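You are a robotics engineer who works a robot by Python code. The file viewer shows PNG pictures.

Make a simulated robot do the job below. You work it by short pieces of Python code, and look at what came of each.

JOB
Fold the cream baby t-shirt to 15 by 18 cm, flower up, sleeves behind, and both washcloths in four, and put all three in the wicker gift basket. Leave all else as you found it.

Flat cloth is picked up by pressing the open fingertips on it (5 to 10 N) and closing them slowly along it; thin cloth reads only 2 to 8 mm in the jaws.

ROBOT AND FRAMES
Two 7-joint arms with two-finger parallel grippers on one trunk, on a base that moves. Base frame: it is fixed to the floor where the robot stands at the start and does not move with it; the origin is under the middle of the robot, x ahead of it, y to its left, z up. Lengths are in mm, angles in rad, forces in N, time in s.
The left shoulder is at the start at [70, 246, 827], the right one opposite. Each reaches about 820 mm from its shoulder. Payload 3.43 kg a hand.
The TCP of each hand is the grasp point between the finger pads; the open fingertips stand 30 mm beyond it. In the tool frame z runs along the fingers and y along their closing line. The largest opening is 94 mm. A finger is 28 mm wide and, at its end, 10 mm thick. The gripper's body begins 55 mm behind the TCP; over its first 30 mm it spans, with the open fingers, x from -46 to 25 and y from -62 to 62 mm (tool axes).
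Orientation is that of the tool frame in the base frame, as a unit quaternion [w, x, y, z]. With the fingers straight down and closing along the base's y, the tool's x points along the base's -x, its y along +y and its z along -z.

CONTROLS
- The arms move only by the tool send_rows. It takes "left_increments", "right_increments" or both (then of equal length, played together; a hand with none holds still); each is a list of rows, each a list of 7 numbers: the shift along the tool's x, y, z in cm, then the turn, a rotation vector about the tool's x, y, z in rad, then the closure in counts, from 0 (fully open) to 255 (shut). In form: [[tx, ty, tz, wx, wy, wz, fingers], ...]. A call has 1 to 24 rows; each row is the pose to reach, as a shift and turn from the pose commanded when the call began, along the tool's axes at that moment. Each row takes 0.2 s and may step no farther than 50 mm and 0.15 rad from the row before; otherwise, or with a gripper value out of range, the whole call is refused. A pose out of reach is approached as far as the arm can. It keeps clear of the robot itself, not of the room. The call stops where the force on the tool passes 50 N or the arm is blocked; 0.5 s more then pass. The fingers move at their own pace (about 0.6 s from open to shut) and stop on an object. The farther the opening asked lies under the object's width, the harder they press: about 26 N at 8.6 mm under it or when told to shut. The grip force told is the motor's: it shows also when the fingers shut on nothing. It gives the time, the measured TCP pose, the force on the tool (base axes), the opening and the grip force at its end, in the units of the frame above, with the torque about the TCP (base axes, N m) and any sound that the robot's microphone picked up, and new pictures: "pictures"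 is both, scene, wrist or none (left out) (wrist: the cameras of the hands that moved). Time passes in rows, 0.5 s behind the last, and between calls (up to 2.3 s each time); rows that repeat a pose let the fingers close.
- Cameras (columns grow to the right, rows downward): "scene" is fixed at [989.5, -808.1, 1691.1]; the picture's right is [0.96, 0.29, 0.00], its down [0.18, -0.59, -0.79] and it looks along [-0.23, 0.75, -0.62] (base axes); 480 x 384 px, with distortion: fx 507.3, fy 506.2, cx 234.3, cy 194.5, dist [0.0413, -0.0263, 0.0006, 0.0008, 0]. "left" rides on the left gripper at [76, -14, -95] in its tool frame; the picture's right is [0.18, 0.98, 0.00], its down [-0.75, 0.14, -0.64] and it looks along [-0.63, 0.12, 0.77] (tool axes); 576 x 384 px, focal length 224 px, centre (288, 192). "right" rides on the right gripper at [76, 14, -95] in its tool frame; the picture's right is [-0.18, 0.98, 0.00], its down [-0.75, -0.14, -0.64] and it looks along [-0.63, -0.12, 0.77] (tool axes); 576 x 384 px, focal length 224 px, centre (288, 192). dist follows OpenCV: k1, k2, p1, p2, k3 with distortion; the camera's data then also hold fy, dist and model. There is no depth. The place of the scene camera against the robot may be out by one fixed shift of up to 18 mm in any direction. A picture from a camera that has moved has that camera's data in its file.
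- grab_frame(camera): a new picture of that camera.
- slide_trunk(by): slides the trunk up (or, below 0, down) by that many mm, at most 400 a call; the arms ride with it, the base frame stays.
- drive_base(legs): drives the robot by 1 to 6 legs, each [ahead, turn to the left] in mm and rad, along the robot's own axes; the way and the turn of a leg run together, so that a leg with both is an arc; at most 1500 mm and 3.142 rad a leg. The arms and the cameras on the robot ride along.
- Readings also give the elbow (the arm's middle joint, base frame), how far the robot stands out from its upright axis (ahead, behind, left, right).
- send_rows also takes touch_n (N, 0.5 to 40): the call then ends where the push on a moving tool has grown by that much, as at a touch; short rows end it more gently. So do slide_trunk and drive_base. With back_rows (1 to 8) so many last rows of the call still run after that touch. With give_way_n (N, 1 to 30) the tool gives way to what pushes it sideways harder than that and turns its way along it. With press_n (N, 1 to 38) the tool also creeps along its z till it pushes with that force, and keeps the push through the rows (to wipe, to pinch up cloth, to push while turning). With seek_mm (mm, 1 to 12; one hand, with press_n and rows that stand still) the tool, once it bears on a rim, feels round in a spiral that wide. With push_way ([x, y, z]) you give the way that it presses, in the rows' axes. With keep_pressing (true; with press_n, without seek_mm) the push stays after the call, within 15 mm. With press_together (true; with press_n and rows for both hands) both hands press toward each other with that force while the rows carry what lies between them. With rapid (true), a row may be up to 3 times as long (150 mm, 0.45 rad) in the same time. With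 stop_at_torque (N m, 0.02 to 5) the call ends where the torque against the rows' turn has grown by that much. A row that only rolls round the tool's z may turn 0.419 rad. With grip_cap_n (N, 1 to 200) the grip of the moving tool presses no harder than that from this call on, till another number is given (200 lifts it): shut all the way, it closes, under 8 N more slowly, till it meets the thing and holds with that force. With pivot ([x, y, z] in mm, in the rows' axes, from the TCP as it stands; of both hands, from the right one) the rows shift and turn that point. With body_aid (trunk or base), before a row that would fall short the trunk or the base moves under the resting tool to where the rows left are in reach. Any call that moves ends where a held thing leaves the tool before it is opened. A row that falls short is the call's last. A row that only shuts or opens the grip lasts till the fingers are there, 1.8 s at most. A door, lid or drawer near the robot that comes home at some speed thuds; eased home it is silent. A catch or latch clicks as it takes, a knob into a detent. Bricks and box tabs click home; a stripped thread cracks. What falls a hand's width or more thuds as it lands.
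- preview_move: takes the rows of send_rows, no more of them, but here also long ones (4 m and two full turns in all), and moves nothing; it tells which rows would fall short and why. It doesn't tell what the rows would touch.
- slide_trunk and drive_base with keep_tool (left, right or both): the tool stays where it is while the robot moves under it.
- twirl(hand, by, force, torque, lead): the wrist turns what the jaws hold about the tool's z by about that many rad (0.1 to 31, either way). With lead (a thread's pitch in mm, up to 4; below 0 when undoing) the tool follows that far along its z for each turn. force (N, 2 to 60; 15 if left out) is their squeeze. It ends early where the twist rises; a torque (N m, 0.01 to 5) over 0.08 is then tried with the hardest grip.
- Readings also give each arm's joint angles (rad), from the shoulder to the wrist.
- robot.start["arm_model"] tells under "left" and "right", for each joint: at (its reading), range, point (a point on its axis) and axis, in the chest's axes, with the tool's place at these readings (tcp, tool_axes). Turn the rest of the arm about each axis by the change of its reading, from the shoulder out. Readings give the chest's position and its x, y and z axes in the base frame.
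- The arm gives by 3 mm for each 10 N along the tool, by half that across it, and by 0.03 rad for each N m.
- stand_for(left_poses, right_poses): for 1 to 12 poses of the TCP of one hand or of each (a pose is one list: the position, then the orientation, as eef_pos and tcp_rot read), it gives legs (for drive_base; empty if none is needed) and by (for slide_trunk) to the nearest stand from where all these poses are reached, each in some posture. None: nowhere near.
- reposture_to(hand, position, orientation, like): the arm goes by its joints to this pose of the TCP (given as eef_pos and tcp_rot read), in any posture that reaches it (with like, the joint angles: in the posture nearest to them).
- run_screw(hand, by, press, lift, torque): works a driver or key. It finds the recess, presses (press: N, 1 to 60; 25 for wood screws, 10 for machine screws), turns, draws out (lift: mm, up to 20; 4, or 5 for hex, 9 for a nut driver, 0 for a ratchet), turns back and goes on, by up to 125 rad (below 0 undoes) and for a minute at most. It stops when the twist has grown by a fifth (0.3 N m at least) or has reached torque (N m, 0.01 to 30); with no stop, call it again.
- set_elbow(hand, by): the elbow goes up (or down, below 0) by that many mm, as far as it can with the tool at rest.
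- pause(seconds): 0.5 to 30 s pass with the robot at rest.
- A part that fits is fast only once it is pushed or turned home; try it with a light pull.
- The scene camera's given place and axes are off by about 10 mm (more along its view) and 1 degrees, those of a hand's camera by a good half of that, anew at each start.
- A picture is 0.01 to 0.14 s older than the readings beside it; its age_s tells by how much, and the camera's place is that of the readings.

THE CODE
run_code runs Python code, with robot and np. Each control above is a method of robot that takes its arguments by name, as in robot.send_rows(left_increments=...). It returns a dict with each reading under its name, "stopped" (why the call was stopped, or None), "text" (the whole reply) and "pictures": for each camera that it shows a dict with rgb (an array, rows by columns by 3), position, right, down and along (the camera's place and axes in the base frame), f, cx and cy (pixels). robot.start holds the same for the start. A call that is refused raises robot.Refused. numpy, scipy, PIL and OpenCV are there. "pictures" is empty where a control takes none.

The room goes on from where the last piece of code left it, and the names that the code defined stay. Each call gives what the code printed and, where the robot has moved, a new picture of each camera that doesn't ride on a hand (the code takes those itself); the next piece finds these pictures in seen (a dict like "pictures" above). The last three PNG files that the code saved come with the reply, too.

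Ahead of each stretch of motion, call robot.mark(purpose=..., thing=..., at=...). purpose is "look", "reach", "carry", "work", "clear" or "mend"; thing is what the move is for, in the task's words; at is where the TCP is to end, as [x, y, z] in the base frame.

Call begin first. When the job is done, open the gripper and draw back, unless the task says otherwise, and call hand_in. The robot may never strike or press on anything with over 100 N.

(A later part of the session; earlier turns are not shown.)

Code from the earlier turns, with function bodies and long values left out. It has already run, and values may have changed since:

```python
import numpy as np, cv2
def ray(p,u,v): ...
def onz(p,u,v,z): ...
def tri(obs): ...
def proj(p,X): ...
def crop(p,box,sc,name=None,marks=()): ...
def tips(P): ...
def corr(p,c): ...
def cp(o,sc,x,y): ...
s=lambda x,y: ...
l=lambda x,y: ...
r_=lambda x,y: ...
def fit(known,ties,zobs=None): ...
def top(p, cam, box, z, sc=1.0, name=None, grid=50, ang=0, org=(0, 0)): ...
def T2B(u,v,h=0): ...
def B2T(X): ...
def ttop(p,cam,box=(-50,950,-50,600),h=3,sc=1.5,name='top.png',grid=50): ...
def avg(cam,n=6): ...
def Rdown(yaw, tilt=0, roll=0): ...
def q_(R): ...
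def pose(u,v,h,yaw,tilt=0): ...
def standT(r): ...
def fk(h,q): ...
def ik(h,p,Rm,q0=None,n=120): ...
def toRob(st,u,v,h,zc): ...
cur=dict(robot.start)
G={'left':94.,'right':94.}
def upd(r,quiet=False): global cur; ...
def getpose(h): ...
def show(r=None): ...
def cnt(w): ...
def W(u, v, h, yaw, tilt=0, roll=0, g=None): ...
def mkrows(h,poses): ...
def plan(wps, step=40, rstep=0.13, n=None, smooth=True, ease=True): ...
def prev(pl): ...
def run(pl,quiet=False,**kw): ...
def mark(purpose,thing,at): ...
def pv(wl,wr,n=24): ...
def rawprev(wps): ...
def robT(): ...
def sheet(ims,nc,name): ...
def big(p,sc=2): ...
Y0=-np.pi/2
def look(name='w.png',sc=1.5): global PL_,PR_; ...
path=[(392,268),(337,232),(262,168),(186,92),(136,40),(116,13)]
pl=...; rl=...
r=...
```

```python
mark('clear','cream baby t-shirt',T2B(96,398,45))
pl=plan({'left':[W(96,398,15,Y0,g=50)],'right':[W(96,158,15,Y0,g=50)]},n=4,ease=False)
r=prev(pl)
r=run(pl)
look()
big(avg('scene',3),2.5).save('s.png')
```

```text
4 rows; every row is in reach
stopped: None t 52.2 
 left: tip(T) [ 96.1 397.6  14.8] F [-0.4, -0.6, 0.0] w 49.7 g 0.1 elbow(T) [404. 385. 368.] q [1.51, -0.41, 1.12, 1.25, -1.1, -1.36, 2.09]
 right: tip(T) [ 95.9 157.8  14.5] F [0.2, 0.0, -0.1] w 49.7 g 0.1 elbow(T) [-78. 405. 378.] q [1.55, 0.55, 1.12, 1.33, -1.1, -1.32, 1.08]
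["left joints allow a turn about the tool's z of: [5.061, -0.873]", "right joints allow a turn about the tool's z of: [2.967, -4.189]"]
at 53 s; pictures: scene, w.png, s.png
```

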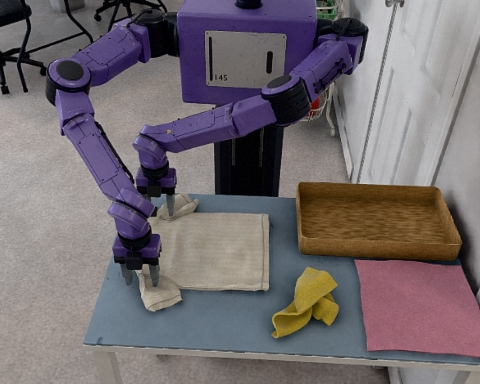

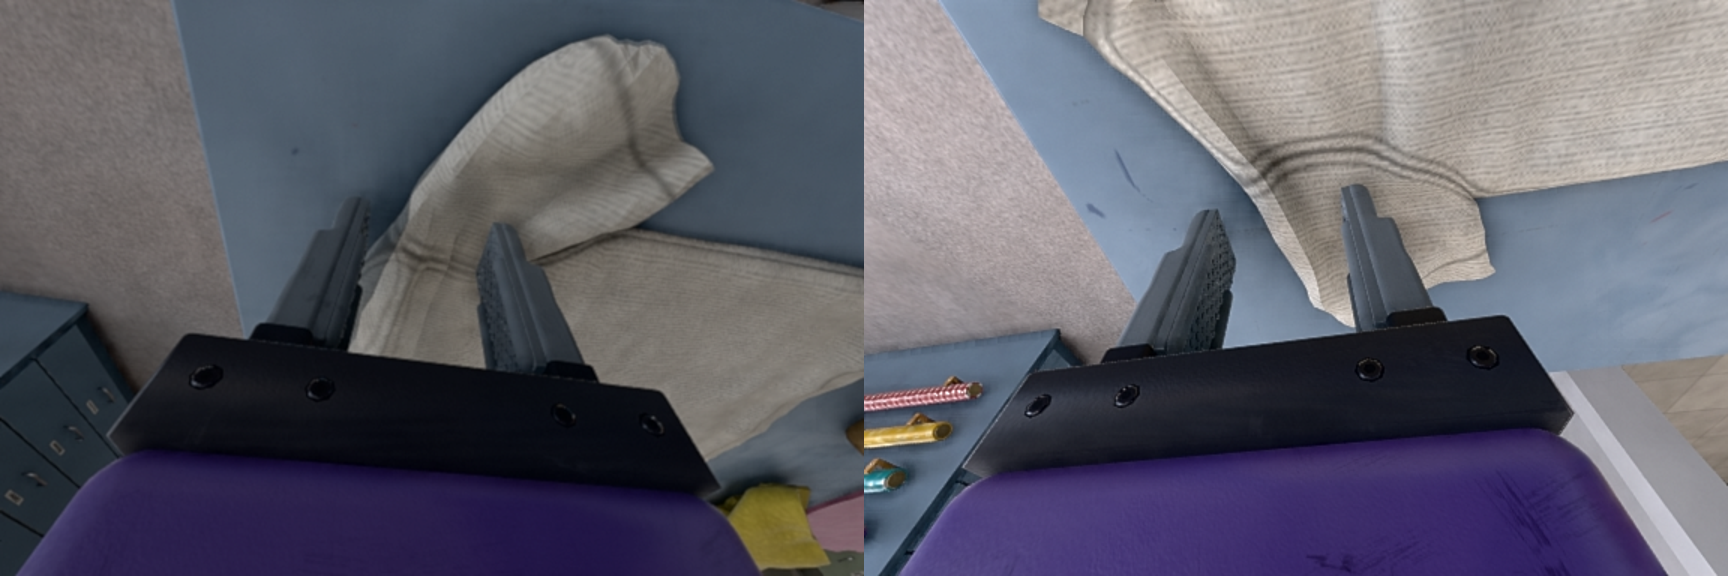

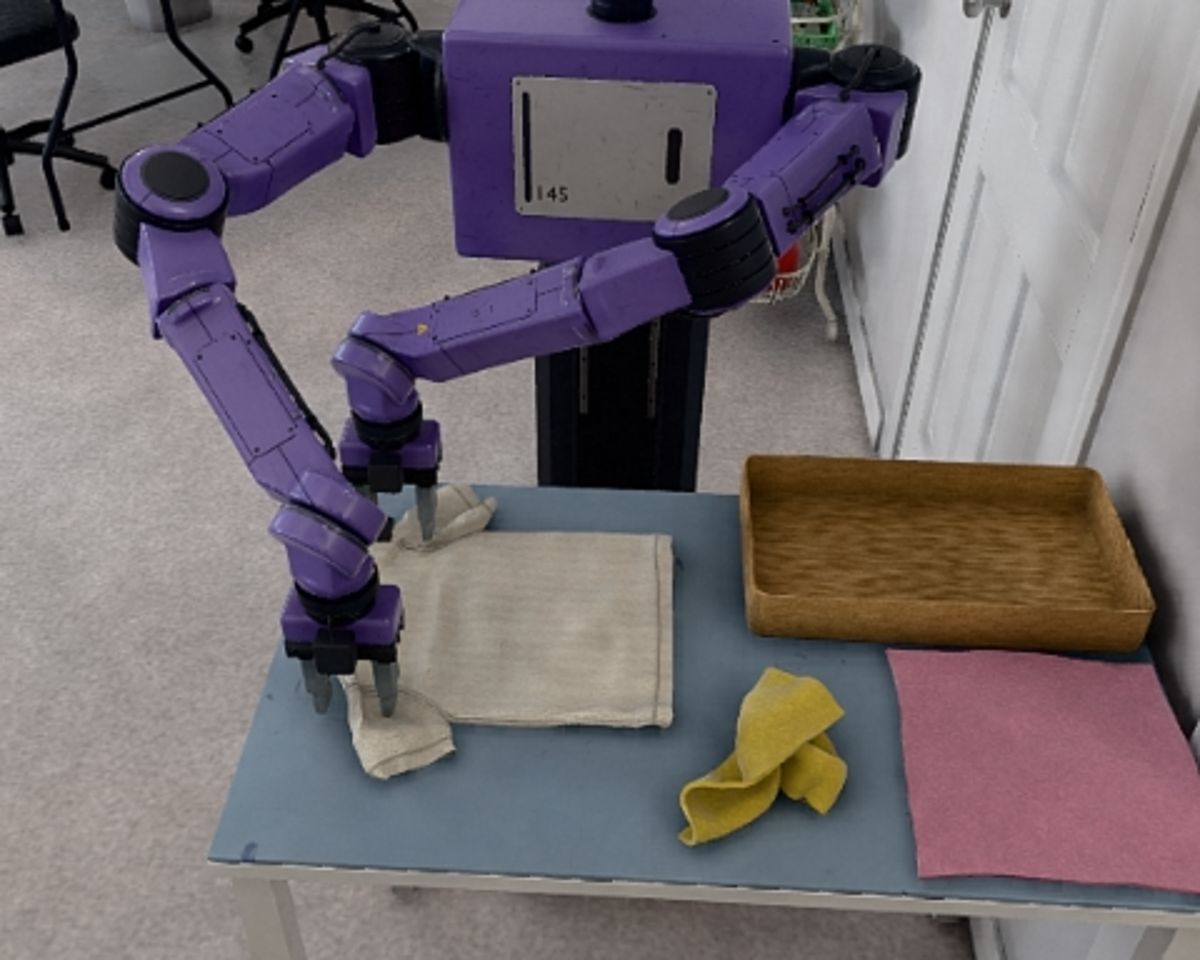

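```python
YL,YR=-np.pi,0.
mark('reach','cream baby t-shirt',T2B(150,95,30))
pl=plan({'left':[W(110,395,65,Y0),W(250,290,120,Y0-.8),W(368,160,110,YL,g=40)],'right':[W(98,155,65,Y0),W(125,130,110,Y0+.8),W(150,105,110,YR,g=40)]})
r=prev(pl)
if 'every row' in r['text']:
    r=run(pl)
    look()
    SS=avg('scene',4)
    box=(-20,470,0,520)
    sheet([ttop(p,c,box,6,1.3,None) for p,c in((SS,'scene'),(PL_,'left'),(PR_,'right'))],3,'top.png')
```

```text
16 rows; every row is in reach
stopped: None t 56.6 
 left: tip(T) [368.6 160.8 110.4] F [-0.7, -0.8, -0.2] w 40.7 g 0.0 elbow(T) [640. 354. 369.] q [1.47, 0.44, 1.52, 1.42, -1.1, -1.77, 0.02]
 right: tip(T) [149.8 105.3 110.6] F [-0.6, -0.6, 0.3] w 40.3 g 0.2 elbow(T) [-31. 384. 384.] q [1.54, 0.38, 1.41, 1.1, -1.01, -1.68, -0.4]
["left joints allow a turn about the tool's z of: [3.142, -4.014]", "right joints allow a turn about the tool's z of: [4.189, -2.618]"]
at 57 s; pictures: scene, w.png, top.png
```

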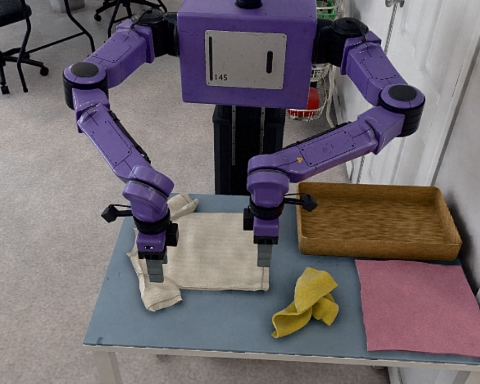

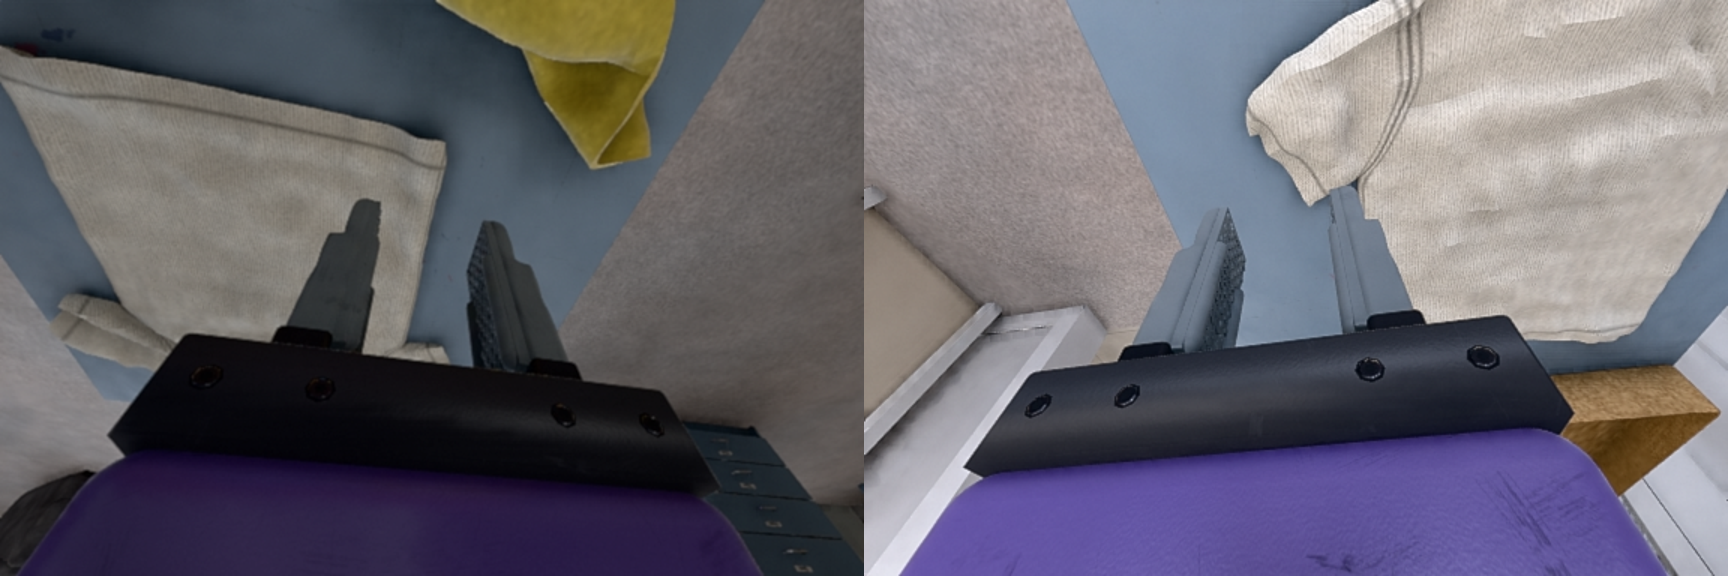

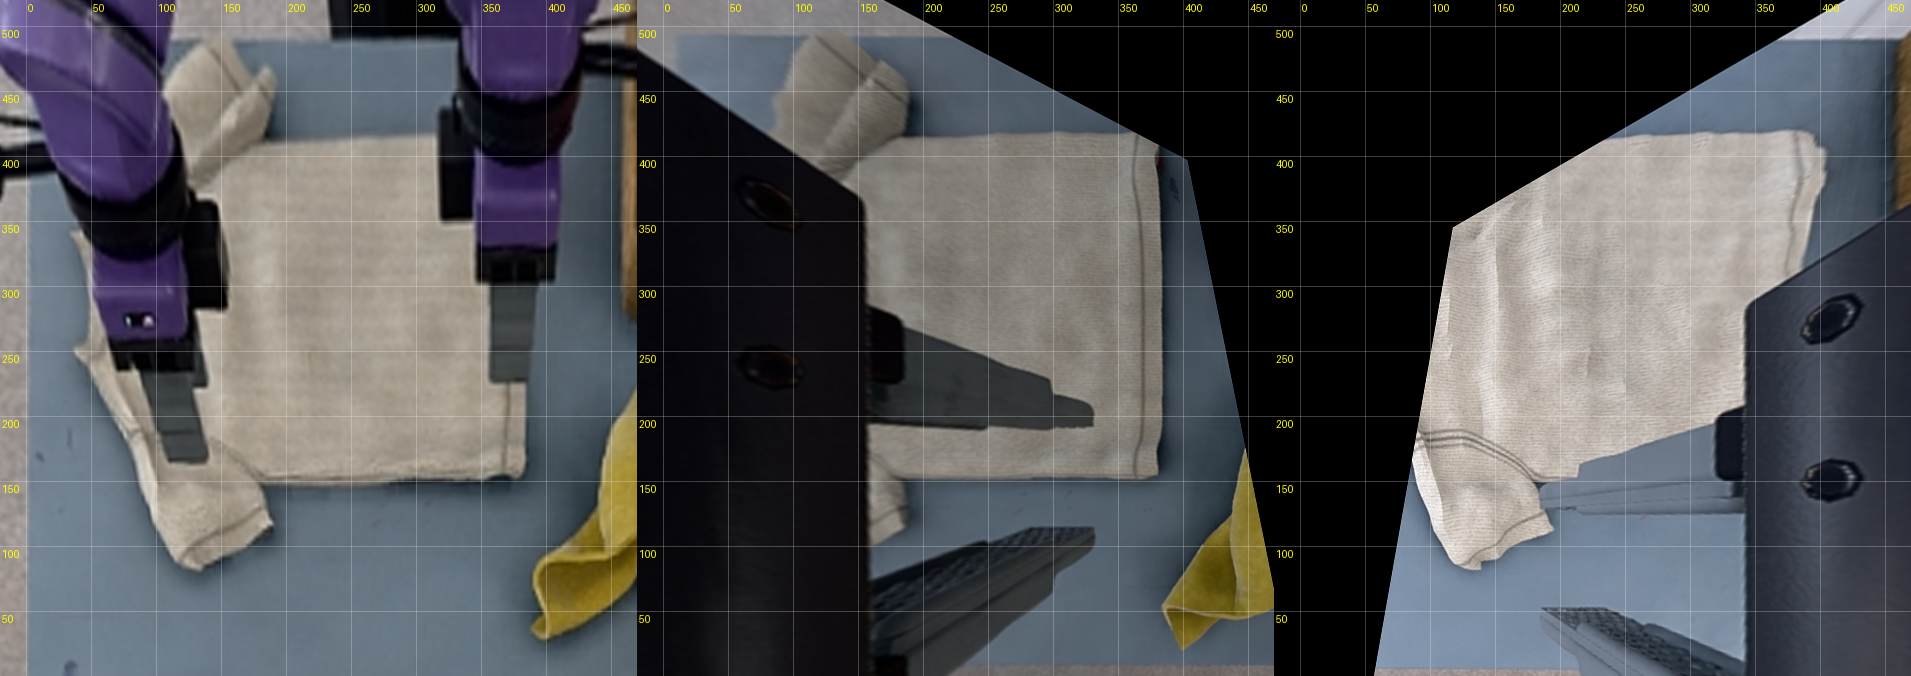

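```python
sheet([ttop(PR_,'right',(60,240,50,230),8,4,None,20),ttop(SS,'scene',(60,240,50,230),8,4,None,20),ttop(PL_,'left',(280,460,80,260),5,4,None,20),crop(PR_,(230,0,410,180),4)],2,'top.png')
crop(SS,(110,180,290,330),7,'s.png')
```

```text
at 57 s; pictures: top.png, s.png
```

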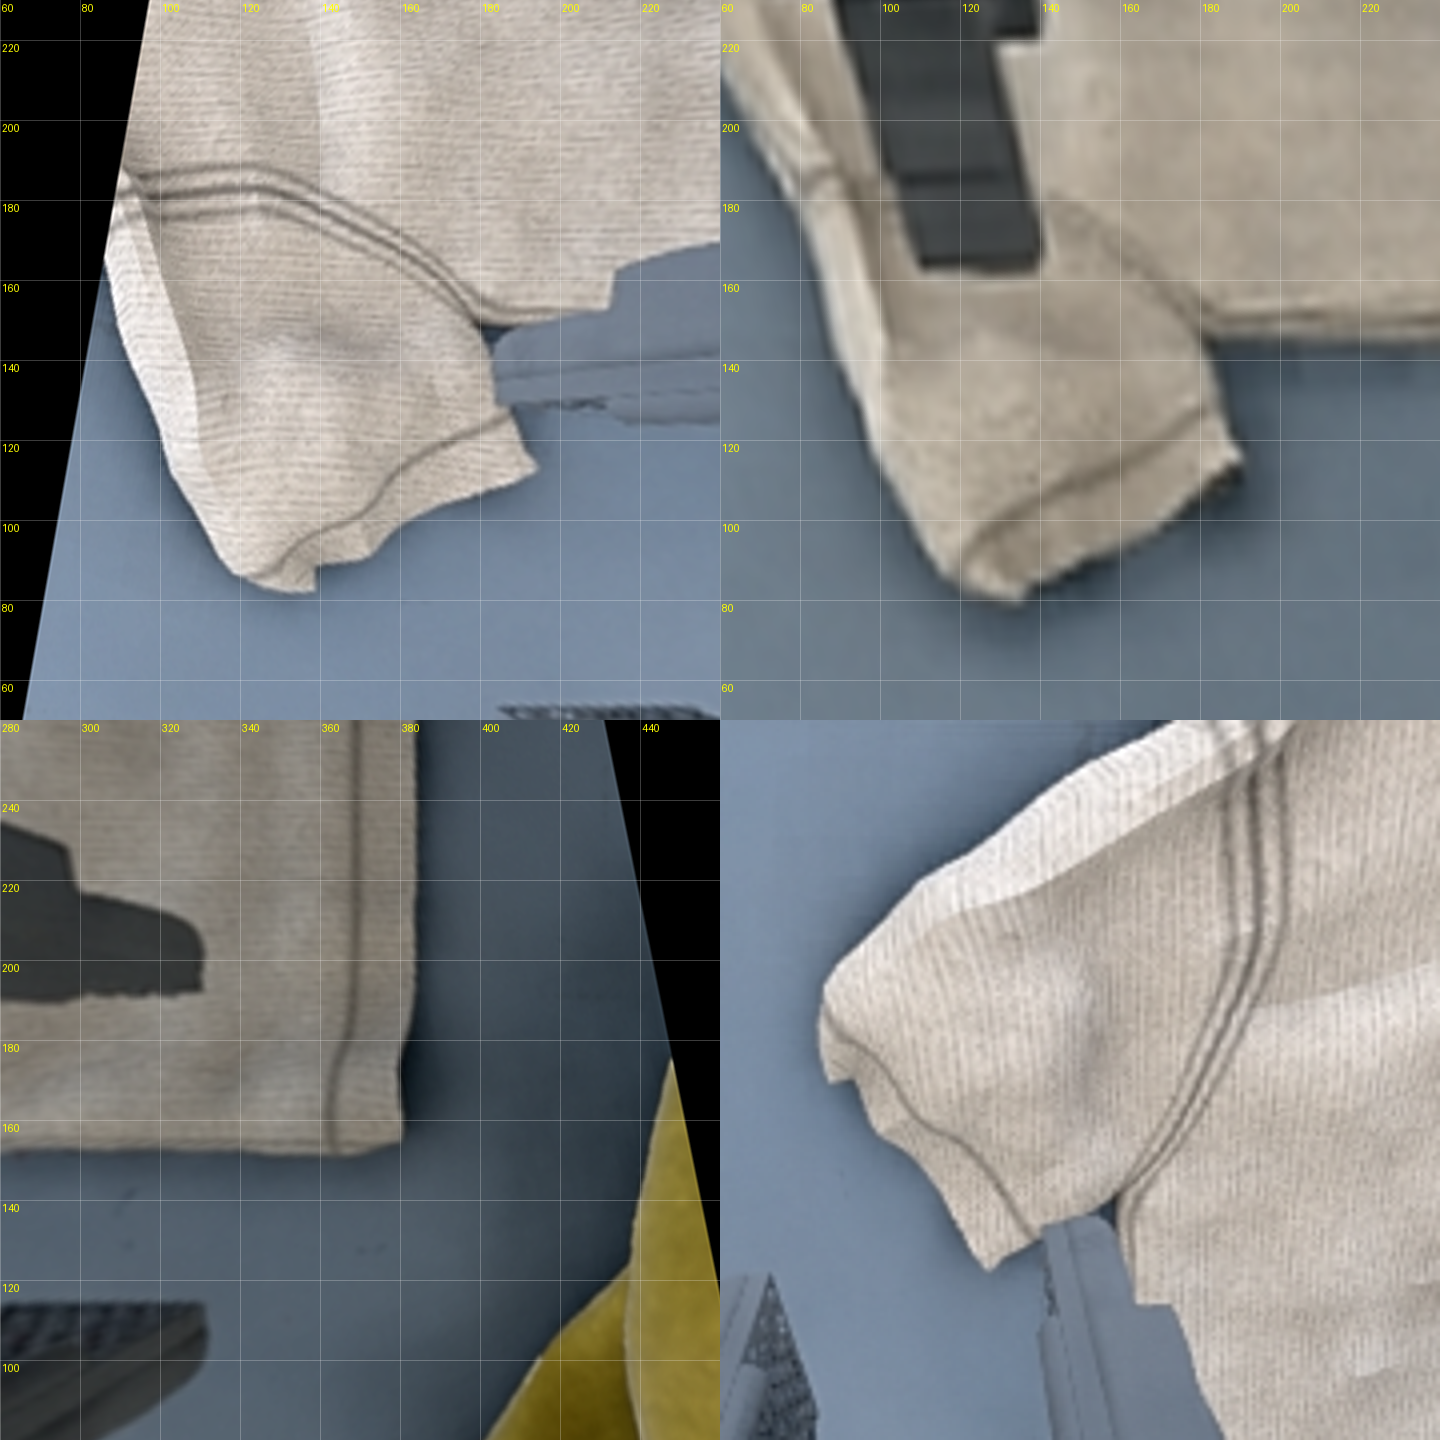

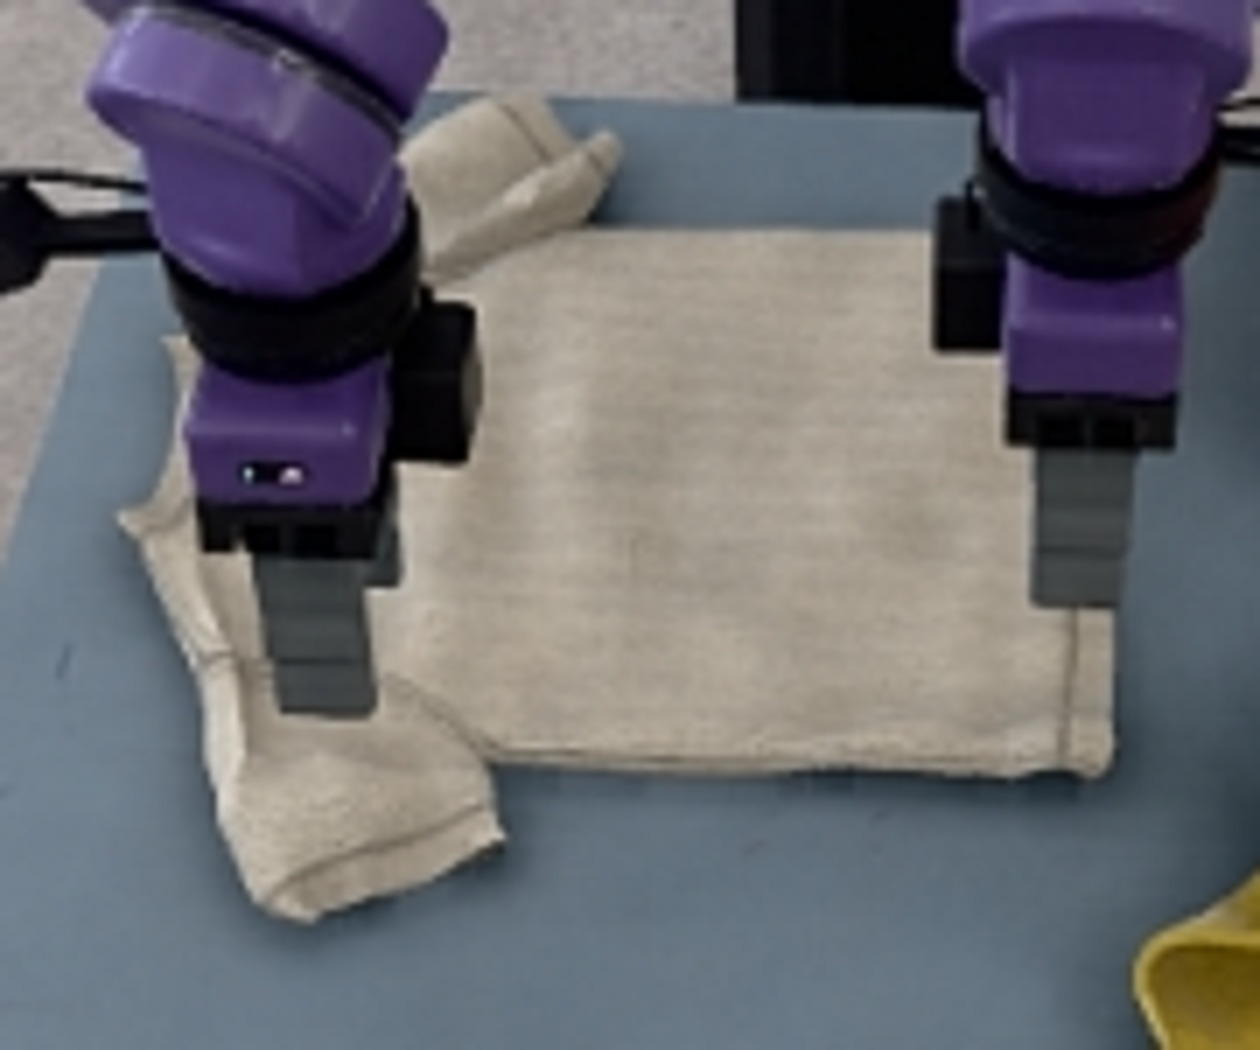

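```python
def pinch(sg,dz=6,n=7,hold=5,dw=5,quiet=False):
    # sg: {hand: s}; s=+1/-1 keeps the finger on that side of tool y still, 0 closes about the middle
    kw={};N=int(np.ceil(max(G[h]-13 for h in sg)/dw))
    for h,s_ in sg.items():
        w0=G[h];z=(dz[h] if isinstance(dz,dict) else dz)/10
        rows=[[0,0,z*.7,0,0,0,cnt(w0)]]+[[0,0,z,0,0,0,cnt(w0)]]*hold
        for w in np.linspace(w0,13,N+1)[1:]: rows.append([0,float(s_*(w0-w)/20),z,0,0,0,cnt(w)])
        rows+=[[0,float(s_*(w0-8)/20),z,0,0,0,255.],[0,float(s_*(w0-5)/20),z,0,0,0,255.],[0,float(s_*(w0-5)/20),z,0,0,0,255.]]
        kw[h+'_increments']=rows
    r=upd(robot.send_rows(**kw,press_n=n),quiet)
    for h in sg:G[h]=0.
    return r
mark('reach','cream baby t-shirt',T2B(135,97,33))
r=run(plan({'left':[W(362,157,50,YL),W(362,157,12,YL)],'right':[W(136,98,50,YR),W(135,97,12,YR)]},step=28))
r=pinch({'left':-1,'right':1})
look()
```

```text
stopped: None t 58.1 
 left: tip(T) [361.1 156.7  11.9] F [-0.1, -0.4, 0.5] w 40.7 g 0.0 elbow(T) [616. 358. 320.] q [1.3, 0.36, 1.48, 1.26, -1.3, -1.57, -0.12]
 right: tip(T) [135.5  96.8  11.8] F [0.0, -0.6, 0.2] w 40.3 g 0.1 elbow(T) [ -7. 384. 333.] q [1.35, 0.3, 1.41, 0.89, -1.16, -1.5, -0.58]
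["left joints allow a turn about the tool's z of: [2.793, -3.142]", "right joints allow a turn about the tool's z of: [4.189, -2.443]"]
stopped: None t 61.4 
 left: tip(T) [361.1 173.3   4.4] F [0.4, -2.2, 6.6] w 2.9 g 26.4 elbow(T) [625. 359. 321.] q [1.3, 0.39, 1.44, 1.34, -1.32, -1.53, -0.08]
 right: tip(T) [135.7 113.7   3.1] F [0.2, -2.4, 6.4] w 5.4 g 5.1 elbow(T) [-24. 388. 334.] q [1.36, 0.36, 1.37, 1.01, -1.18, -1.45, -0.53]
at 61 s; pictures: scene, w.png
```

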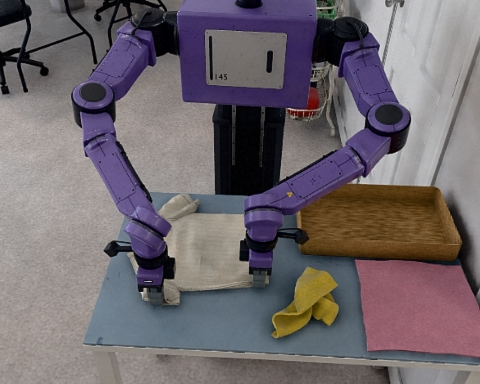

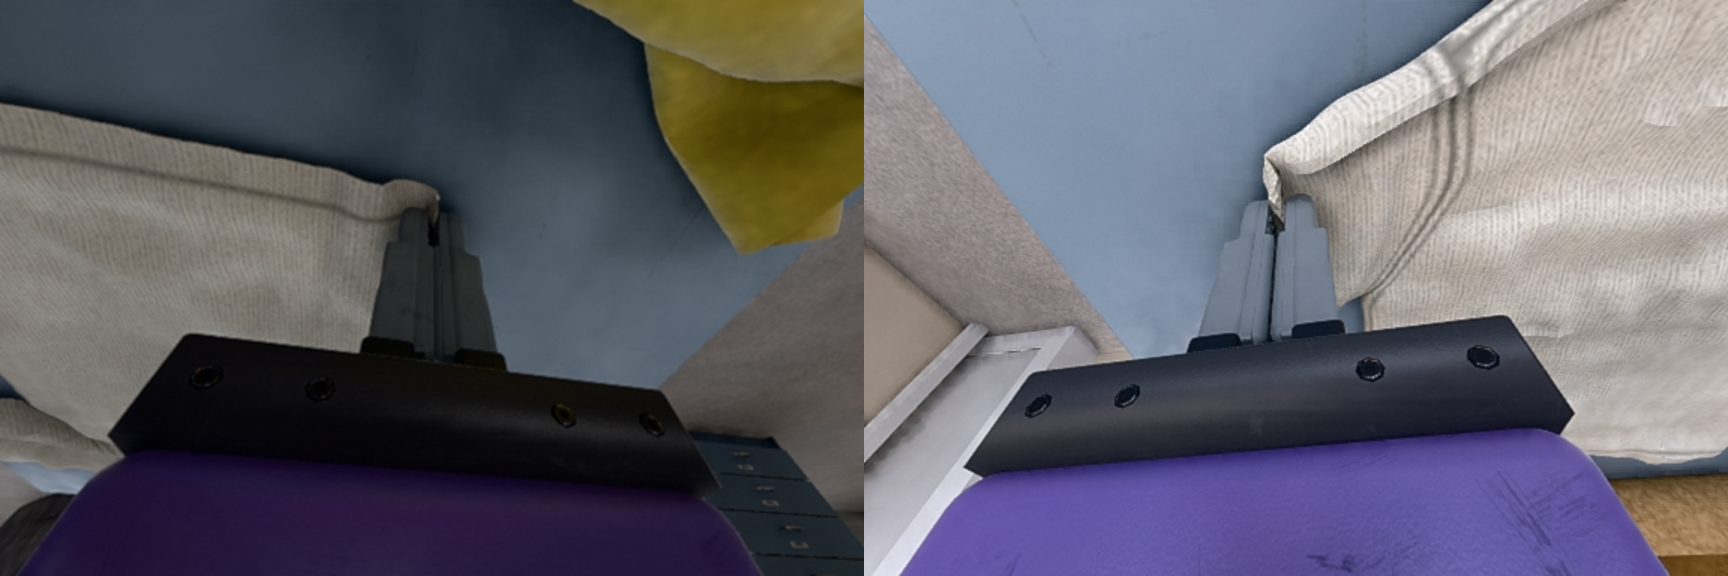

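```python
def tipT(h):
    p,R=getpose(h);return B2T(p+R.apply([0,0,30]))
def arc(h,end,H,yaw,roll,n=8,tilt0=0,tilt1=0,yaw1=None):
    a=tipT(h);e=np.array(end,float);ws=[]
    for i in range(1,n+1):
        f=i/n;ph=np.pi*f;x=a+(e-a)*(1-np.cos(ph))/2
        x[2]=a[2]+(e[2]-a[2])*f+H*np.sin(ph)
        ws.append(W(*x,yaw if yaw1 is None else yaw+(yaw1-yaw)*f,tilt0+(tilt1-tilt0)*f,roll*f))
    return ws
mark('work','cream baby t-shirt',T2B(135,315,48))
pl=plan({'left':arc('left',(361,238,20),33,YL,.45),'right':arc('right',(135,302,21),86,YR,-.45)},step=20)
r=prev(pl)
if 'every row' in r['text']:
    r=run(pl)
    look()
    SS=avg('scene',4);crop(SS,(110,180,290,330),7,'s.png')
```

```text
17 rows; every row is in reach
stopped: None t 65.5 
 left: tip(T) [360.9 239.8  16.6] F [-1.3, -0.4, 0.9] w 2.5 g 26.1 elbow(T) [673. 373. 330.] q [1.34, 0.56, 1.25, 1.95, -1.96, -1.51, 0.56]
 right: tip(T) [134.2 302.7  18.8] F [-0.2, -0.2, 0.1] w 5.0 g 2.7 elbow(T) [-161.  480.  353.] q [1.4, 0.93, 1.12, 2.25, -2.14, -1.36, 0.38]
["left joints allow a turn about the tool's z of: [4.014, -3.316]", "right joints allow a turn about the tool's z of: [2.793, -4.712]"]
at 66 s; pictures: scene, w.png, s.png
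```

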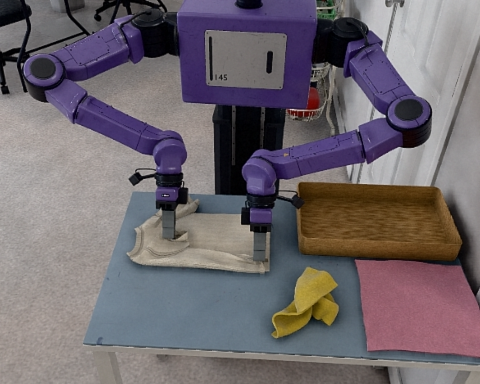

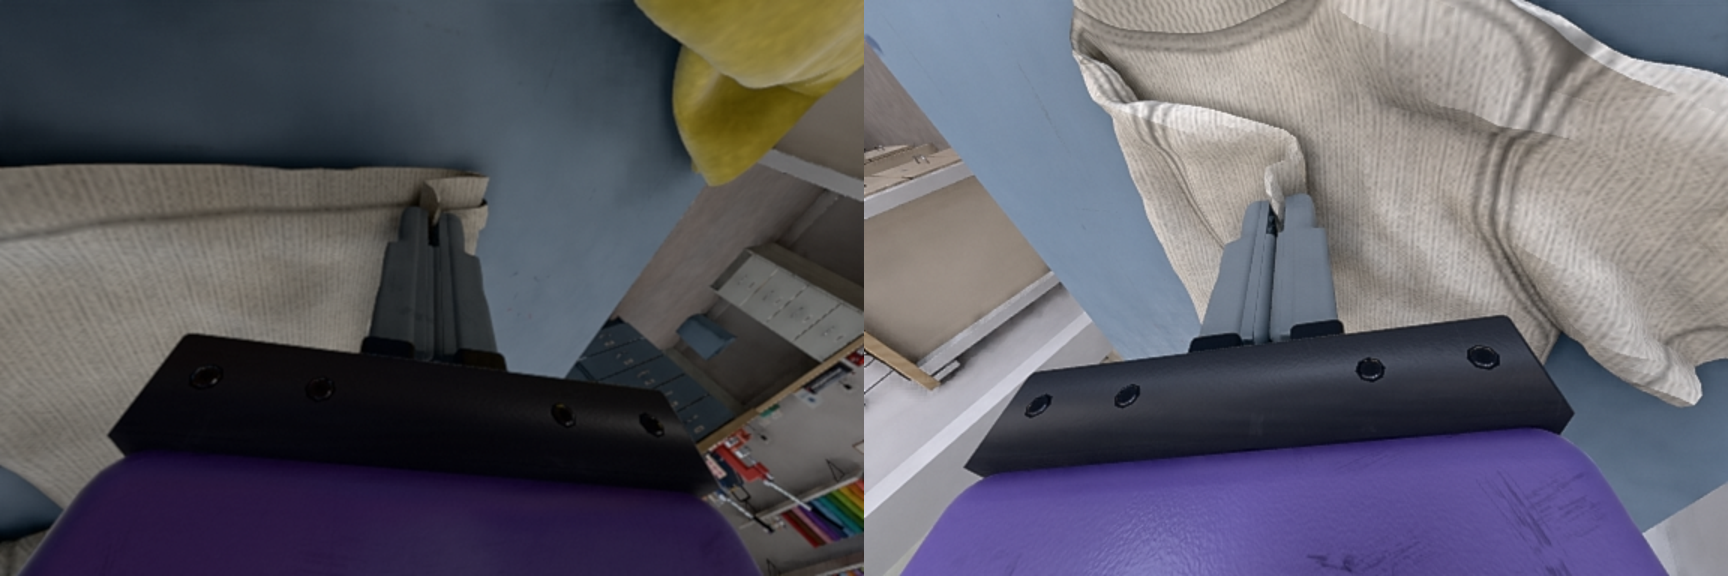

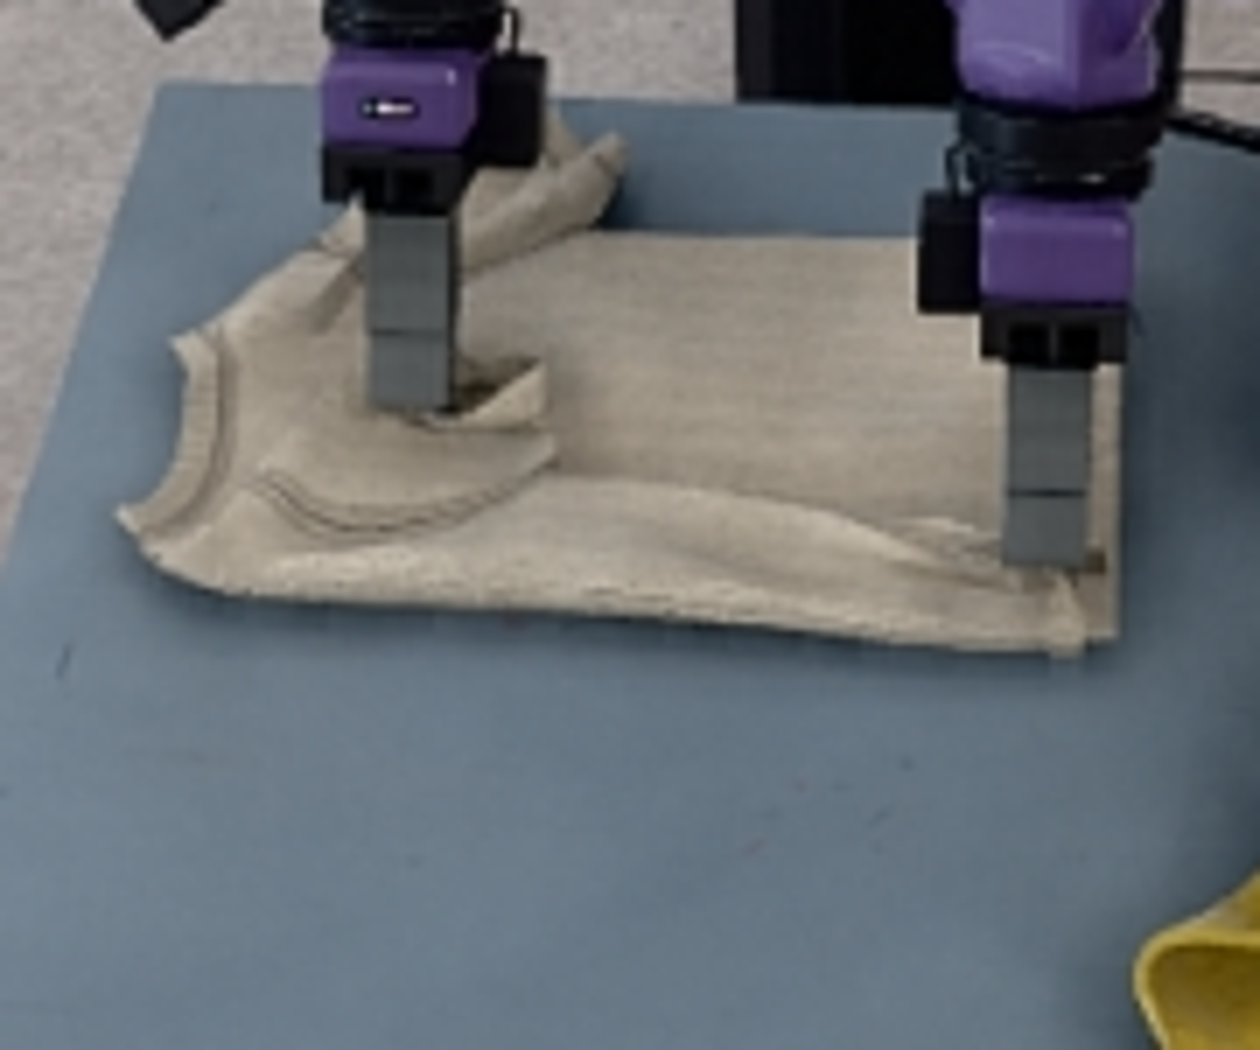

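```python
box=(0,440,140,520)
sheet([ttop(p,c,box,5,2,None,25) for p,c in((SS,'scene'),(PL_,'left'),(PR_,'right'))],2,'top.png')
```

```text
at 66 s; pictures: top.png
```

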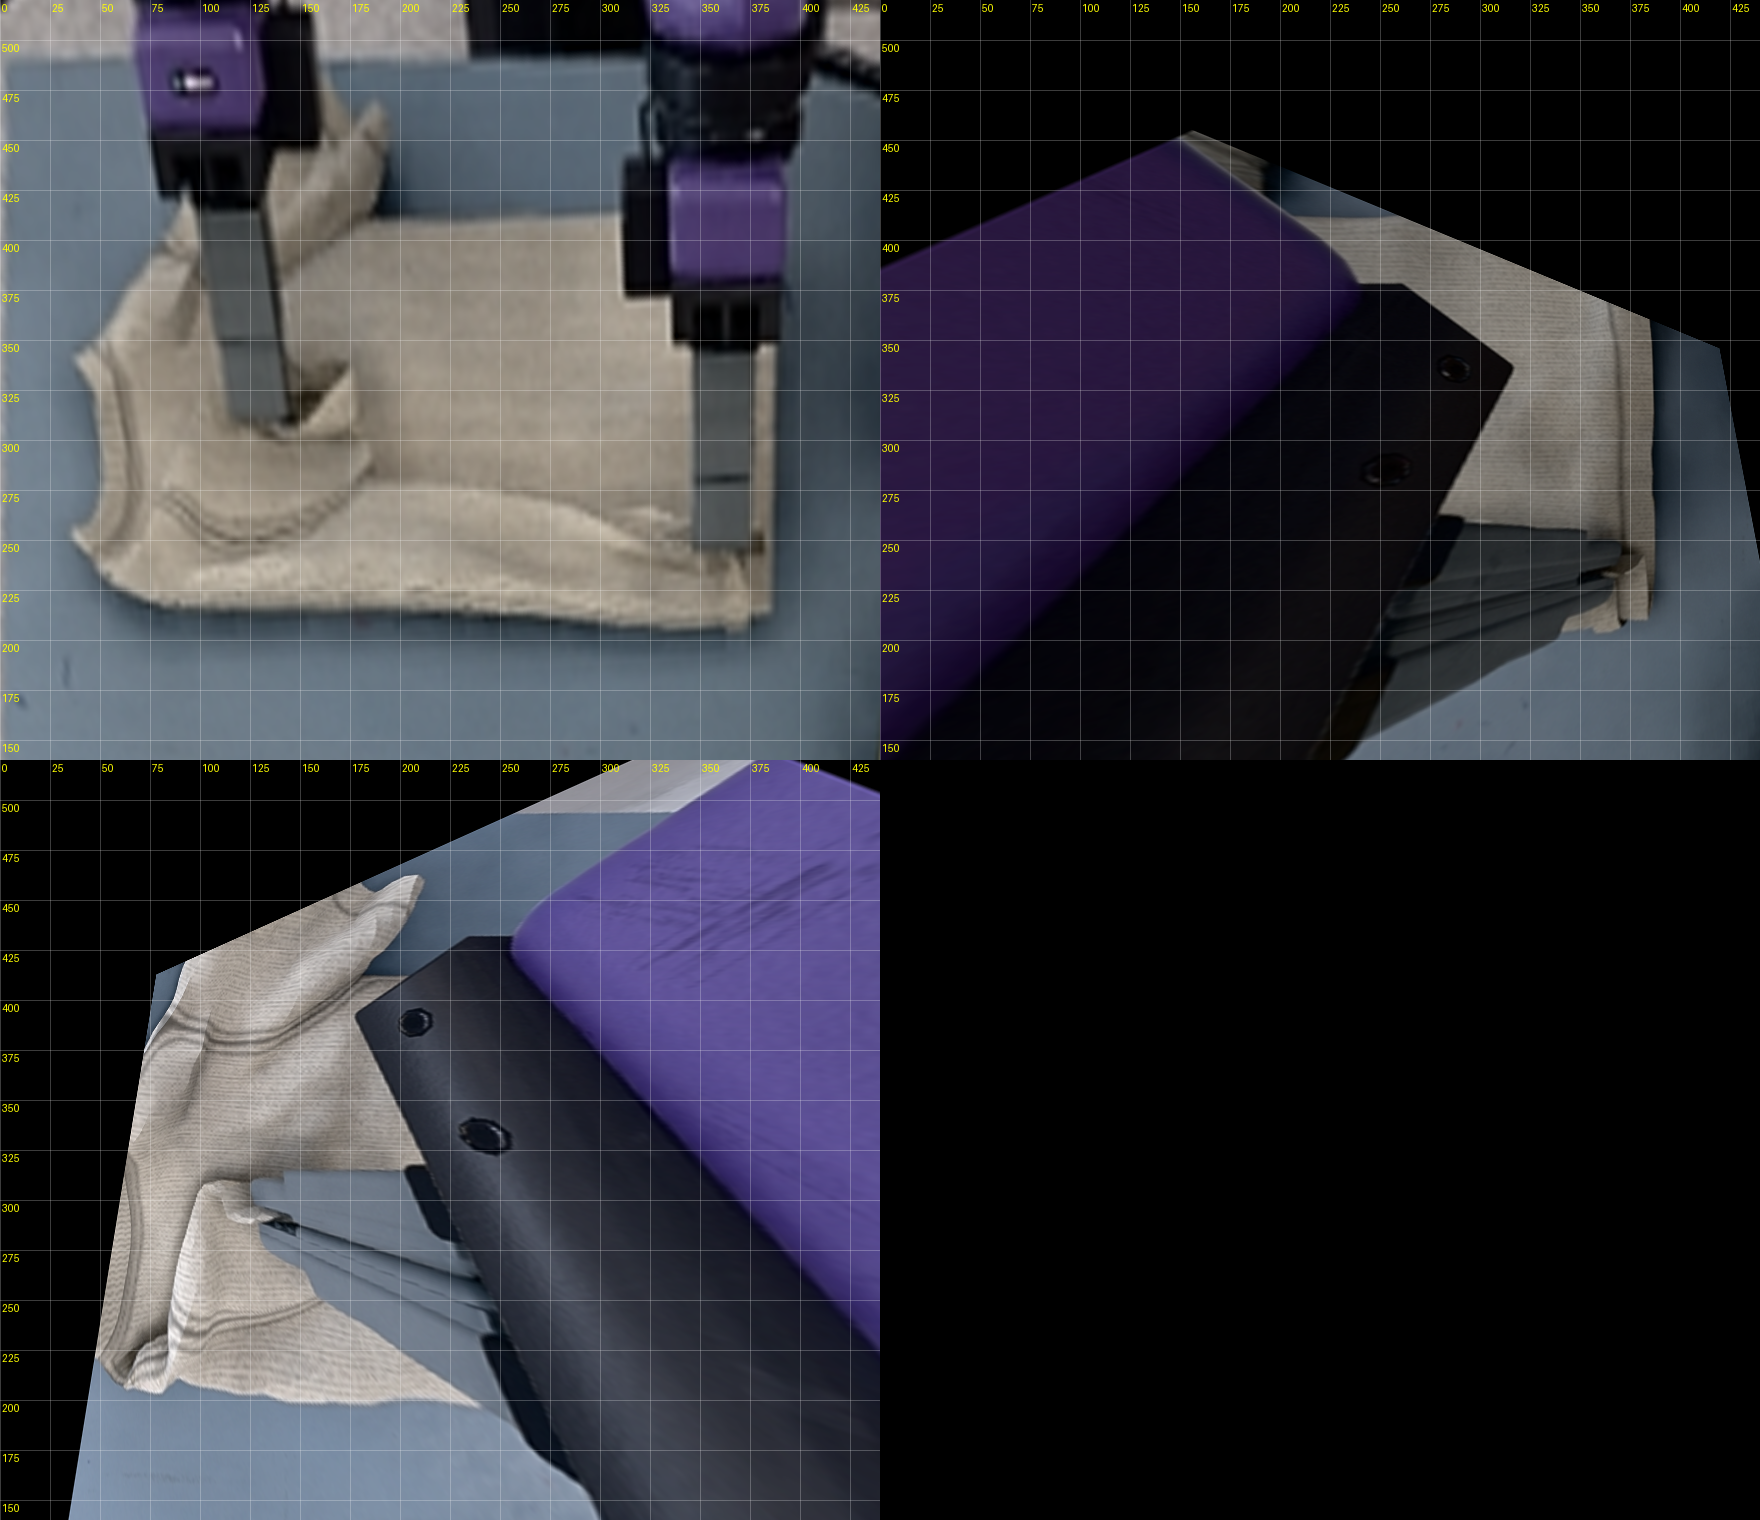

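```python
mark('clear','cream baby t-shirt',T2B(135,322,48))
r=run(plan({'left':[W(361,256,16,YL,0,.05,g=40)],'right':[W(135,322,19,YR,0,-.05,g=44)]},n=5,ease=False))
look()
SS=avg('scene',4);crop(SS,(110,180,290,330),7,'s.png')
```

```text
stopped: None t 67.2 
 left: tip(T) [361.3 255.3  16. ] F [-0.5, -0.6, 0.0] w 40.3 g 0.1 elbow(T) [666. 370. 334.] q [1.35, 0.54, 1.36, 1.76, -1.44, -1.52, 0.22]
 right: tip(T) [135.5 322.1  18.6] F [-0.4, -0.7, -0.6] w 43.6 g 0.1 elbow(T) [-146.  459.  371.] q [1.5, 0.85, 1.15, 2.08, -1.52, -1.39, 0.09]
["left joints allow a turn about the tool's z of: [3.142, -2.793]", "right joints allow a turn about the tool's z of: [2.793, -2.967]"]
at 67 s; pictures: scene, w.png, s.png
```

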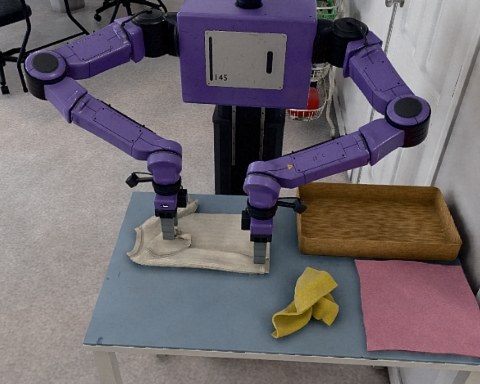

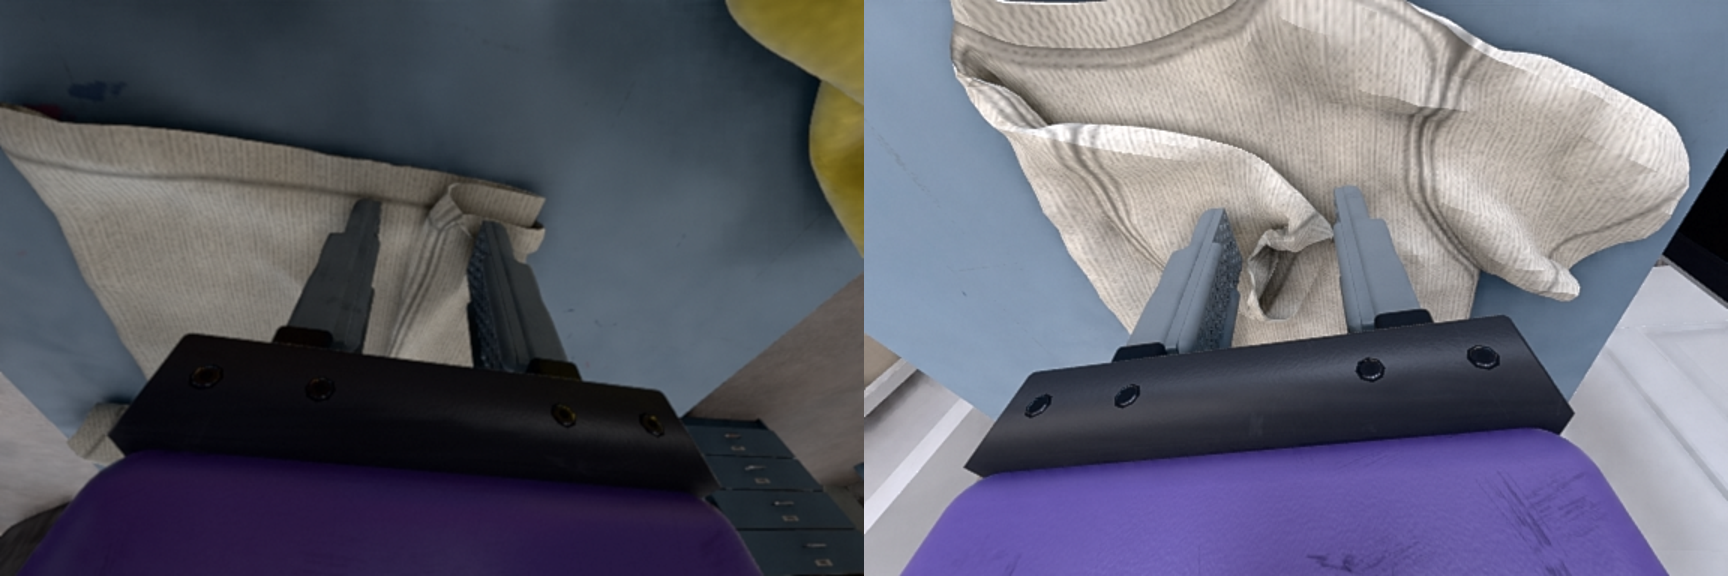

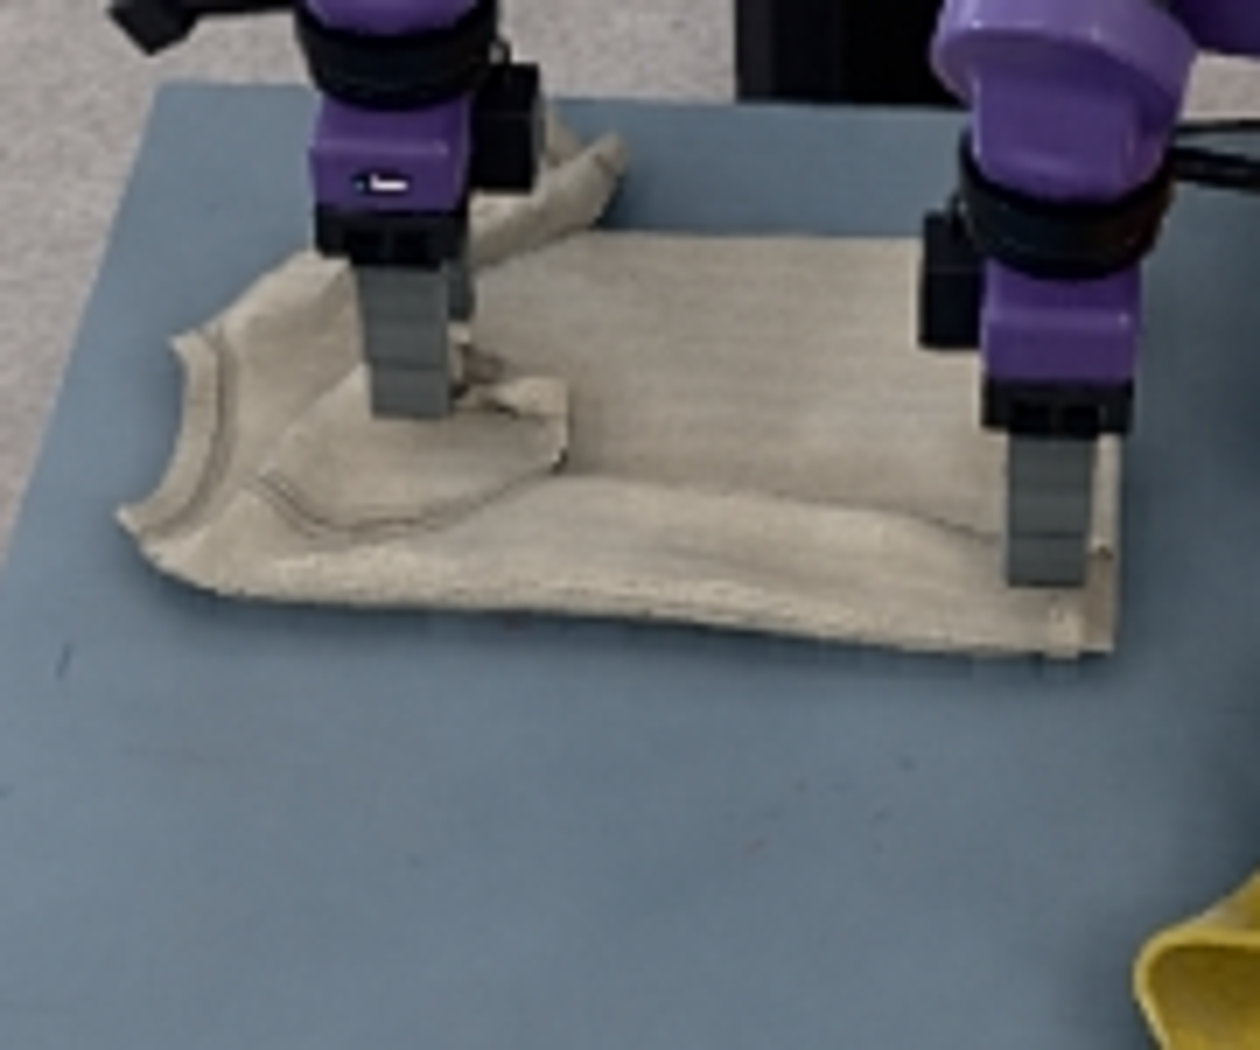

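```python
mark('reach','cream baby t-shirt',T2B(135,465,33))
pl=plan({'left':[W(361,264,55,YL),W(362,340,90,YL),W(362,405,85,YL)],'right':[W(135,328,58,YR),W(135,395,90,YR),W(135,455,85,YR)]},step=30)
r=prev(pl)
r2=rawprev({'left':[W(361,264,55,YL),W(362,405,85,YL),W(362,410,3,YL),W(362,360,40,YL),W(362,330,18,YL,0,-.45)],'right':[W(135,328,58,YR),W(135,455,85,YR),W(135,472,3,YR),W(135,360,100,YR),W(135,262,25,YR,0,.45)]})
if 'every row' in r['text']:
    r=run(pl)
    look()
    SS=avg('scene',4)
    box=(0,440,170,530)
    sheet([ttop(p,c,box,8,2,None,25) for p,c in((SS,'scene'),(PL_,'left'),(PR_,'right'))]+[crop(SS,(110,180,290,320),5)],2,'top.png')
```

```text
8 rows; right hand would fall short: row 7, 8 (row 7: joint 4 at its end (1 is at the shoulder); short by 10.0 mm and 0.0 rad; the last pose is in reach with the trunk moved by 50.0 mm; with body_aid the robot looks for a place from which the rows are in reach)
right hand would fall short: row 2, 3 (row 2: joint 4 at its end (1 is at the shoulder); short by 21.0 mm and 0.0 rad; another posture of the arm reaches the last pose; with body_aid the robot looks for a place from which the rows are in reach)
at 67 s; pictures: scene
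```

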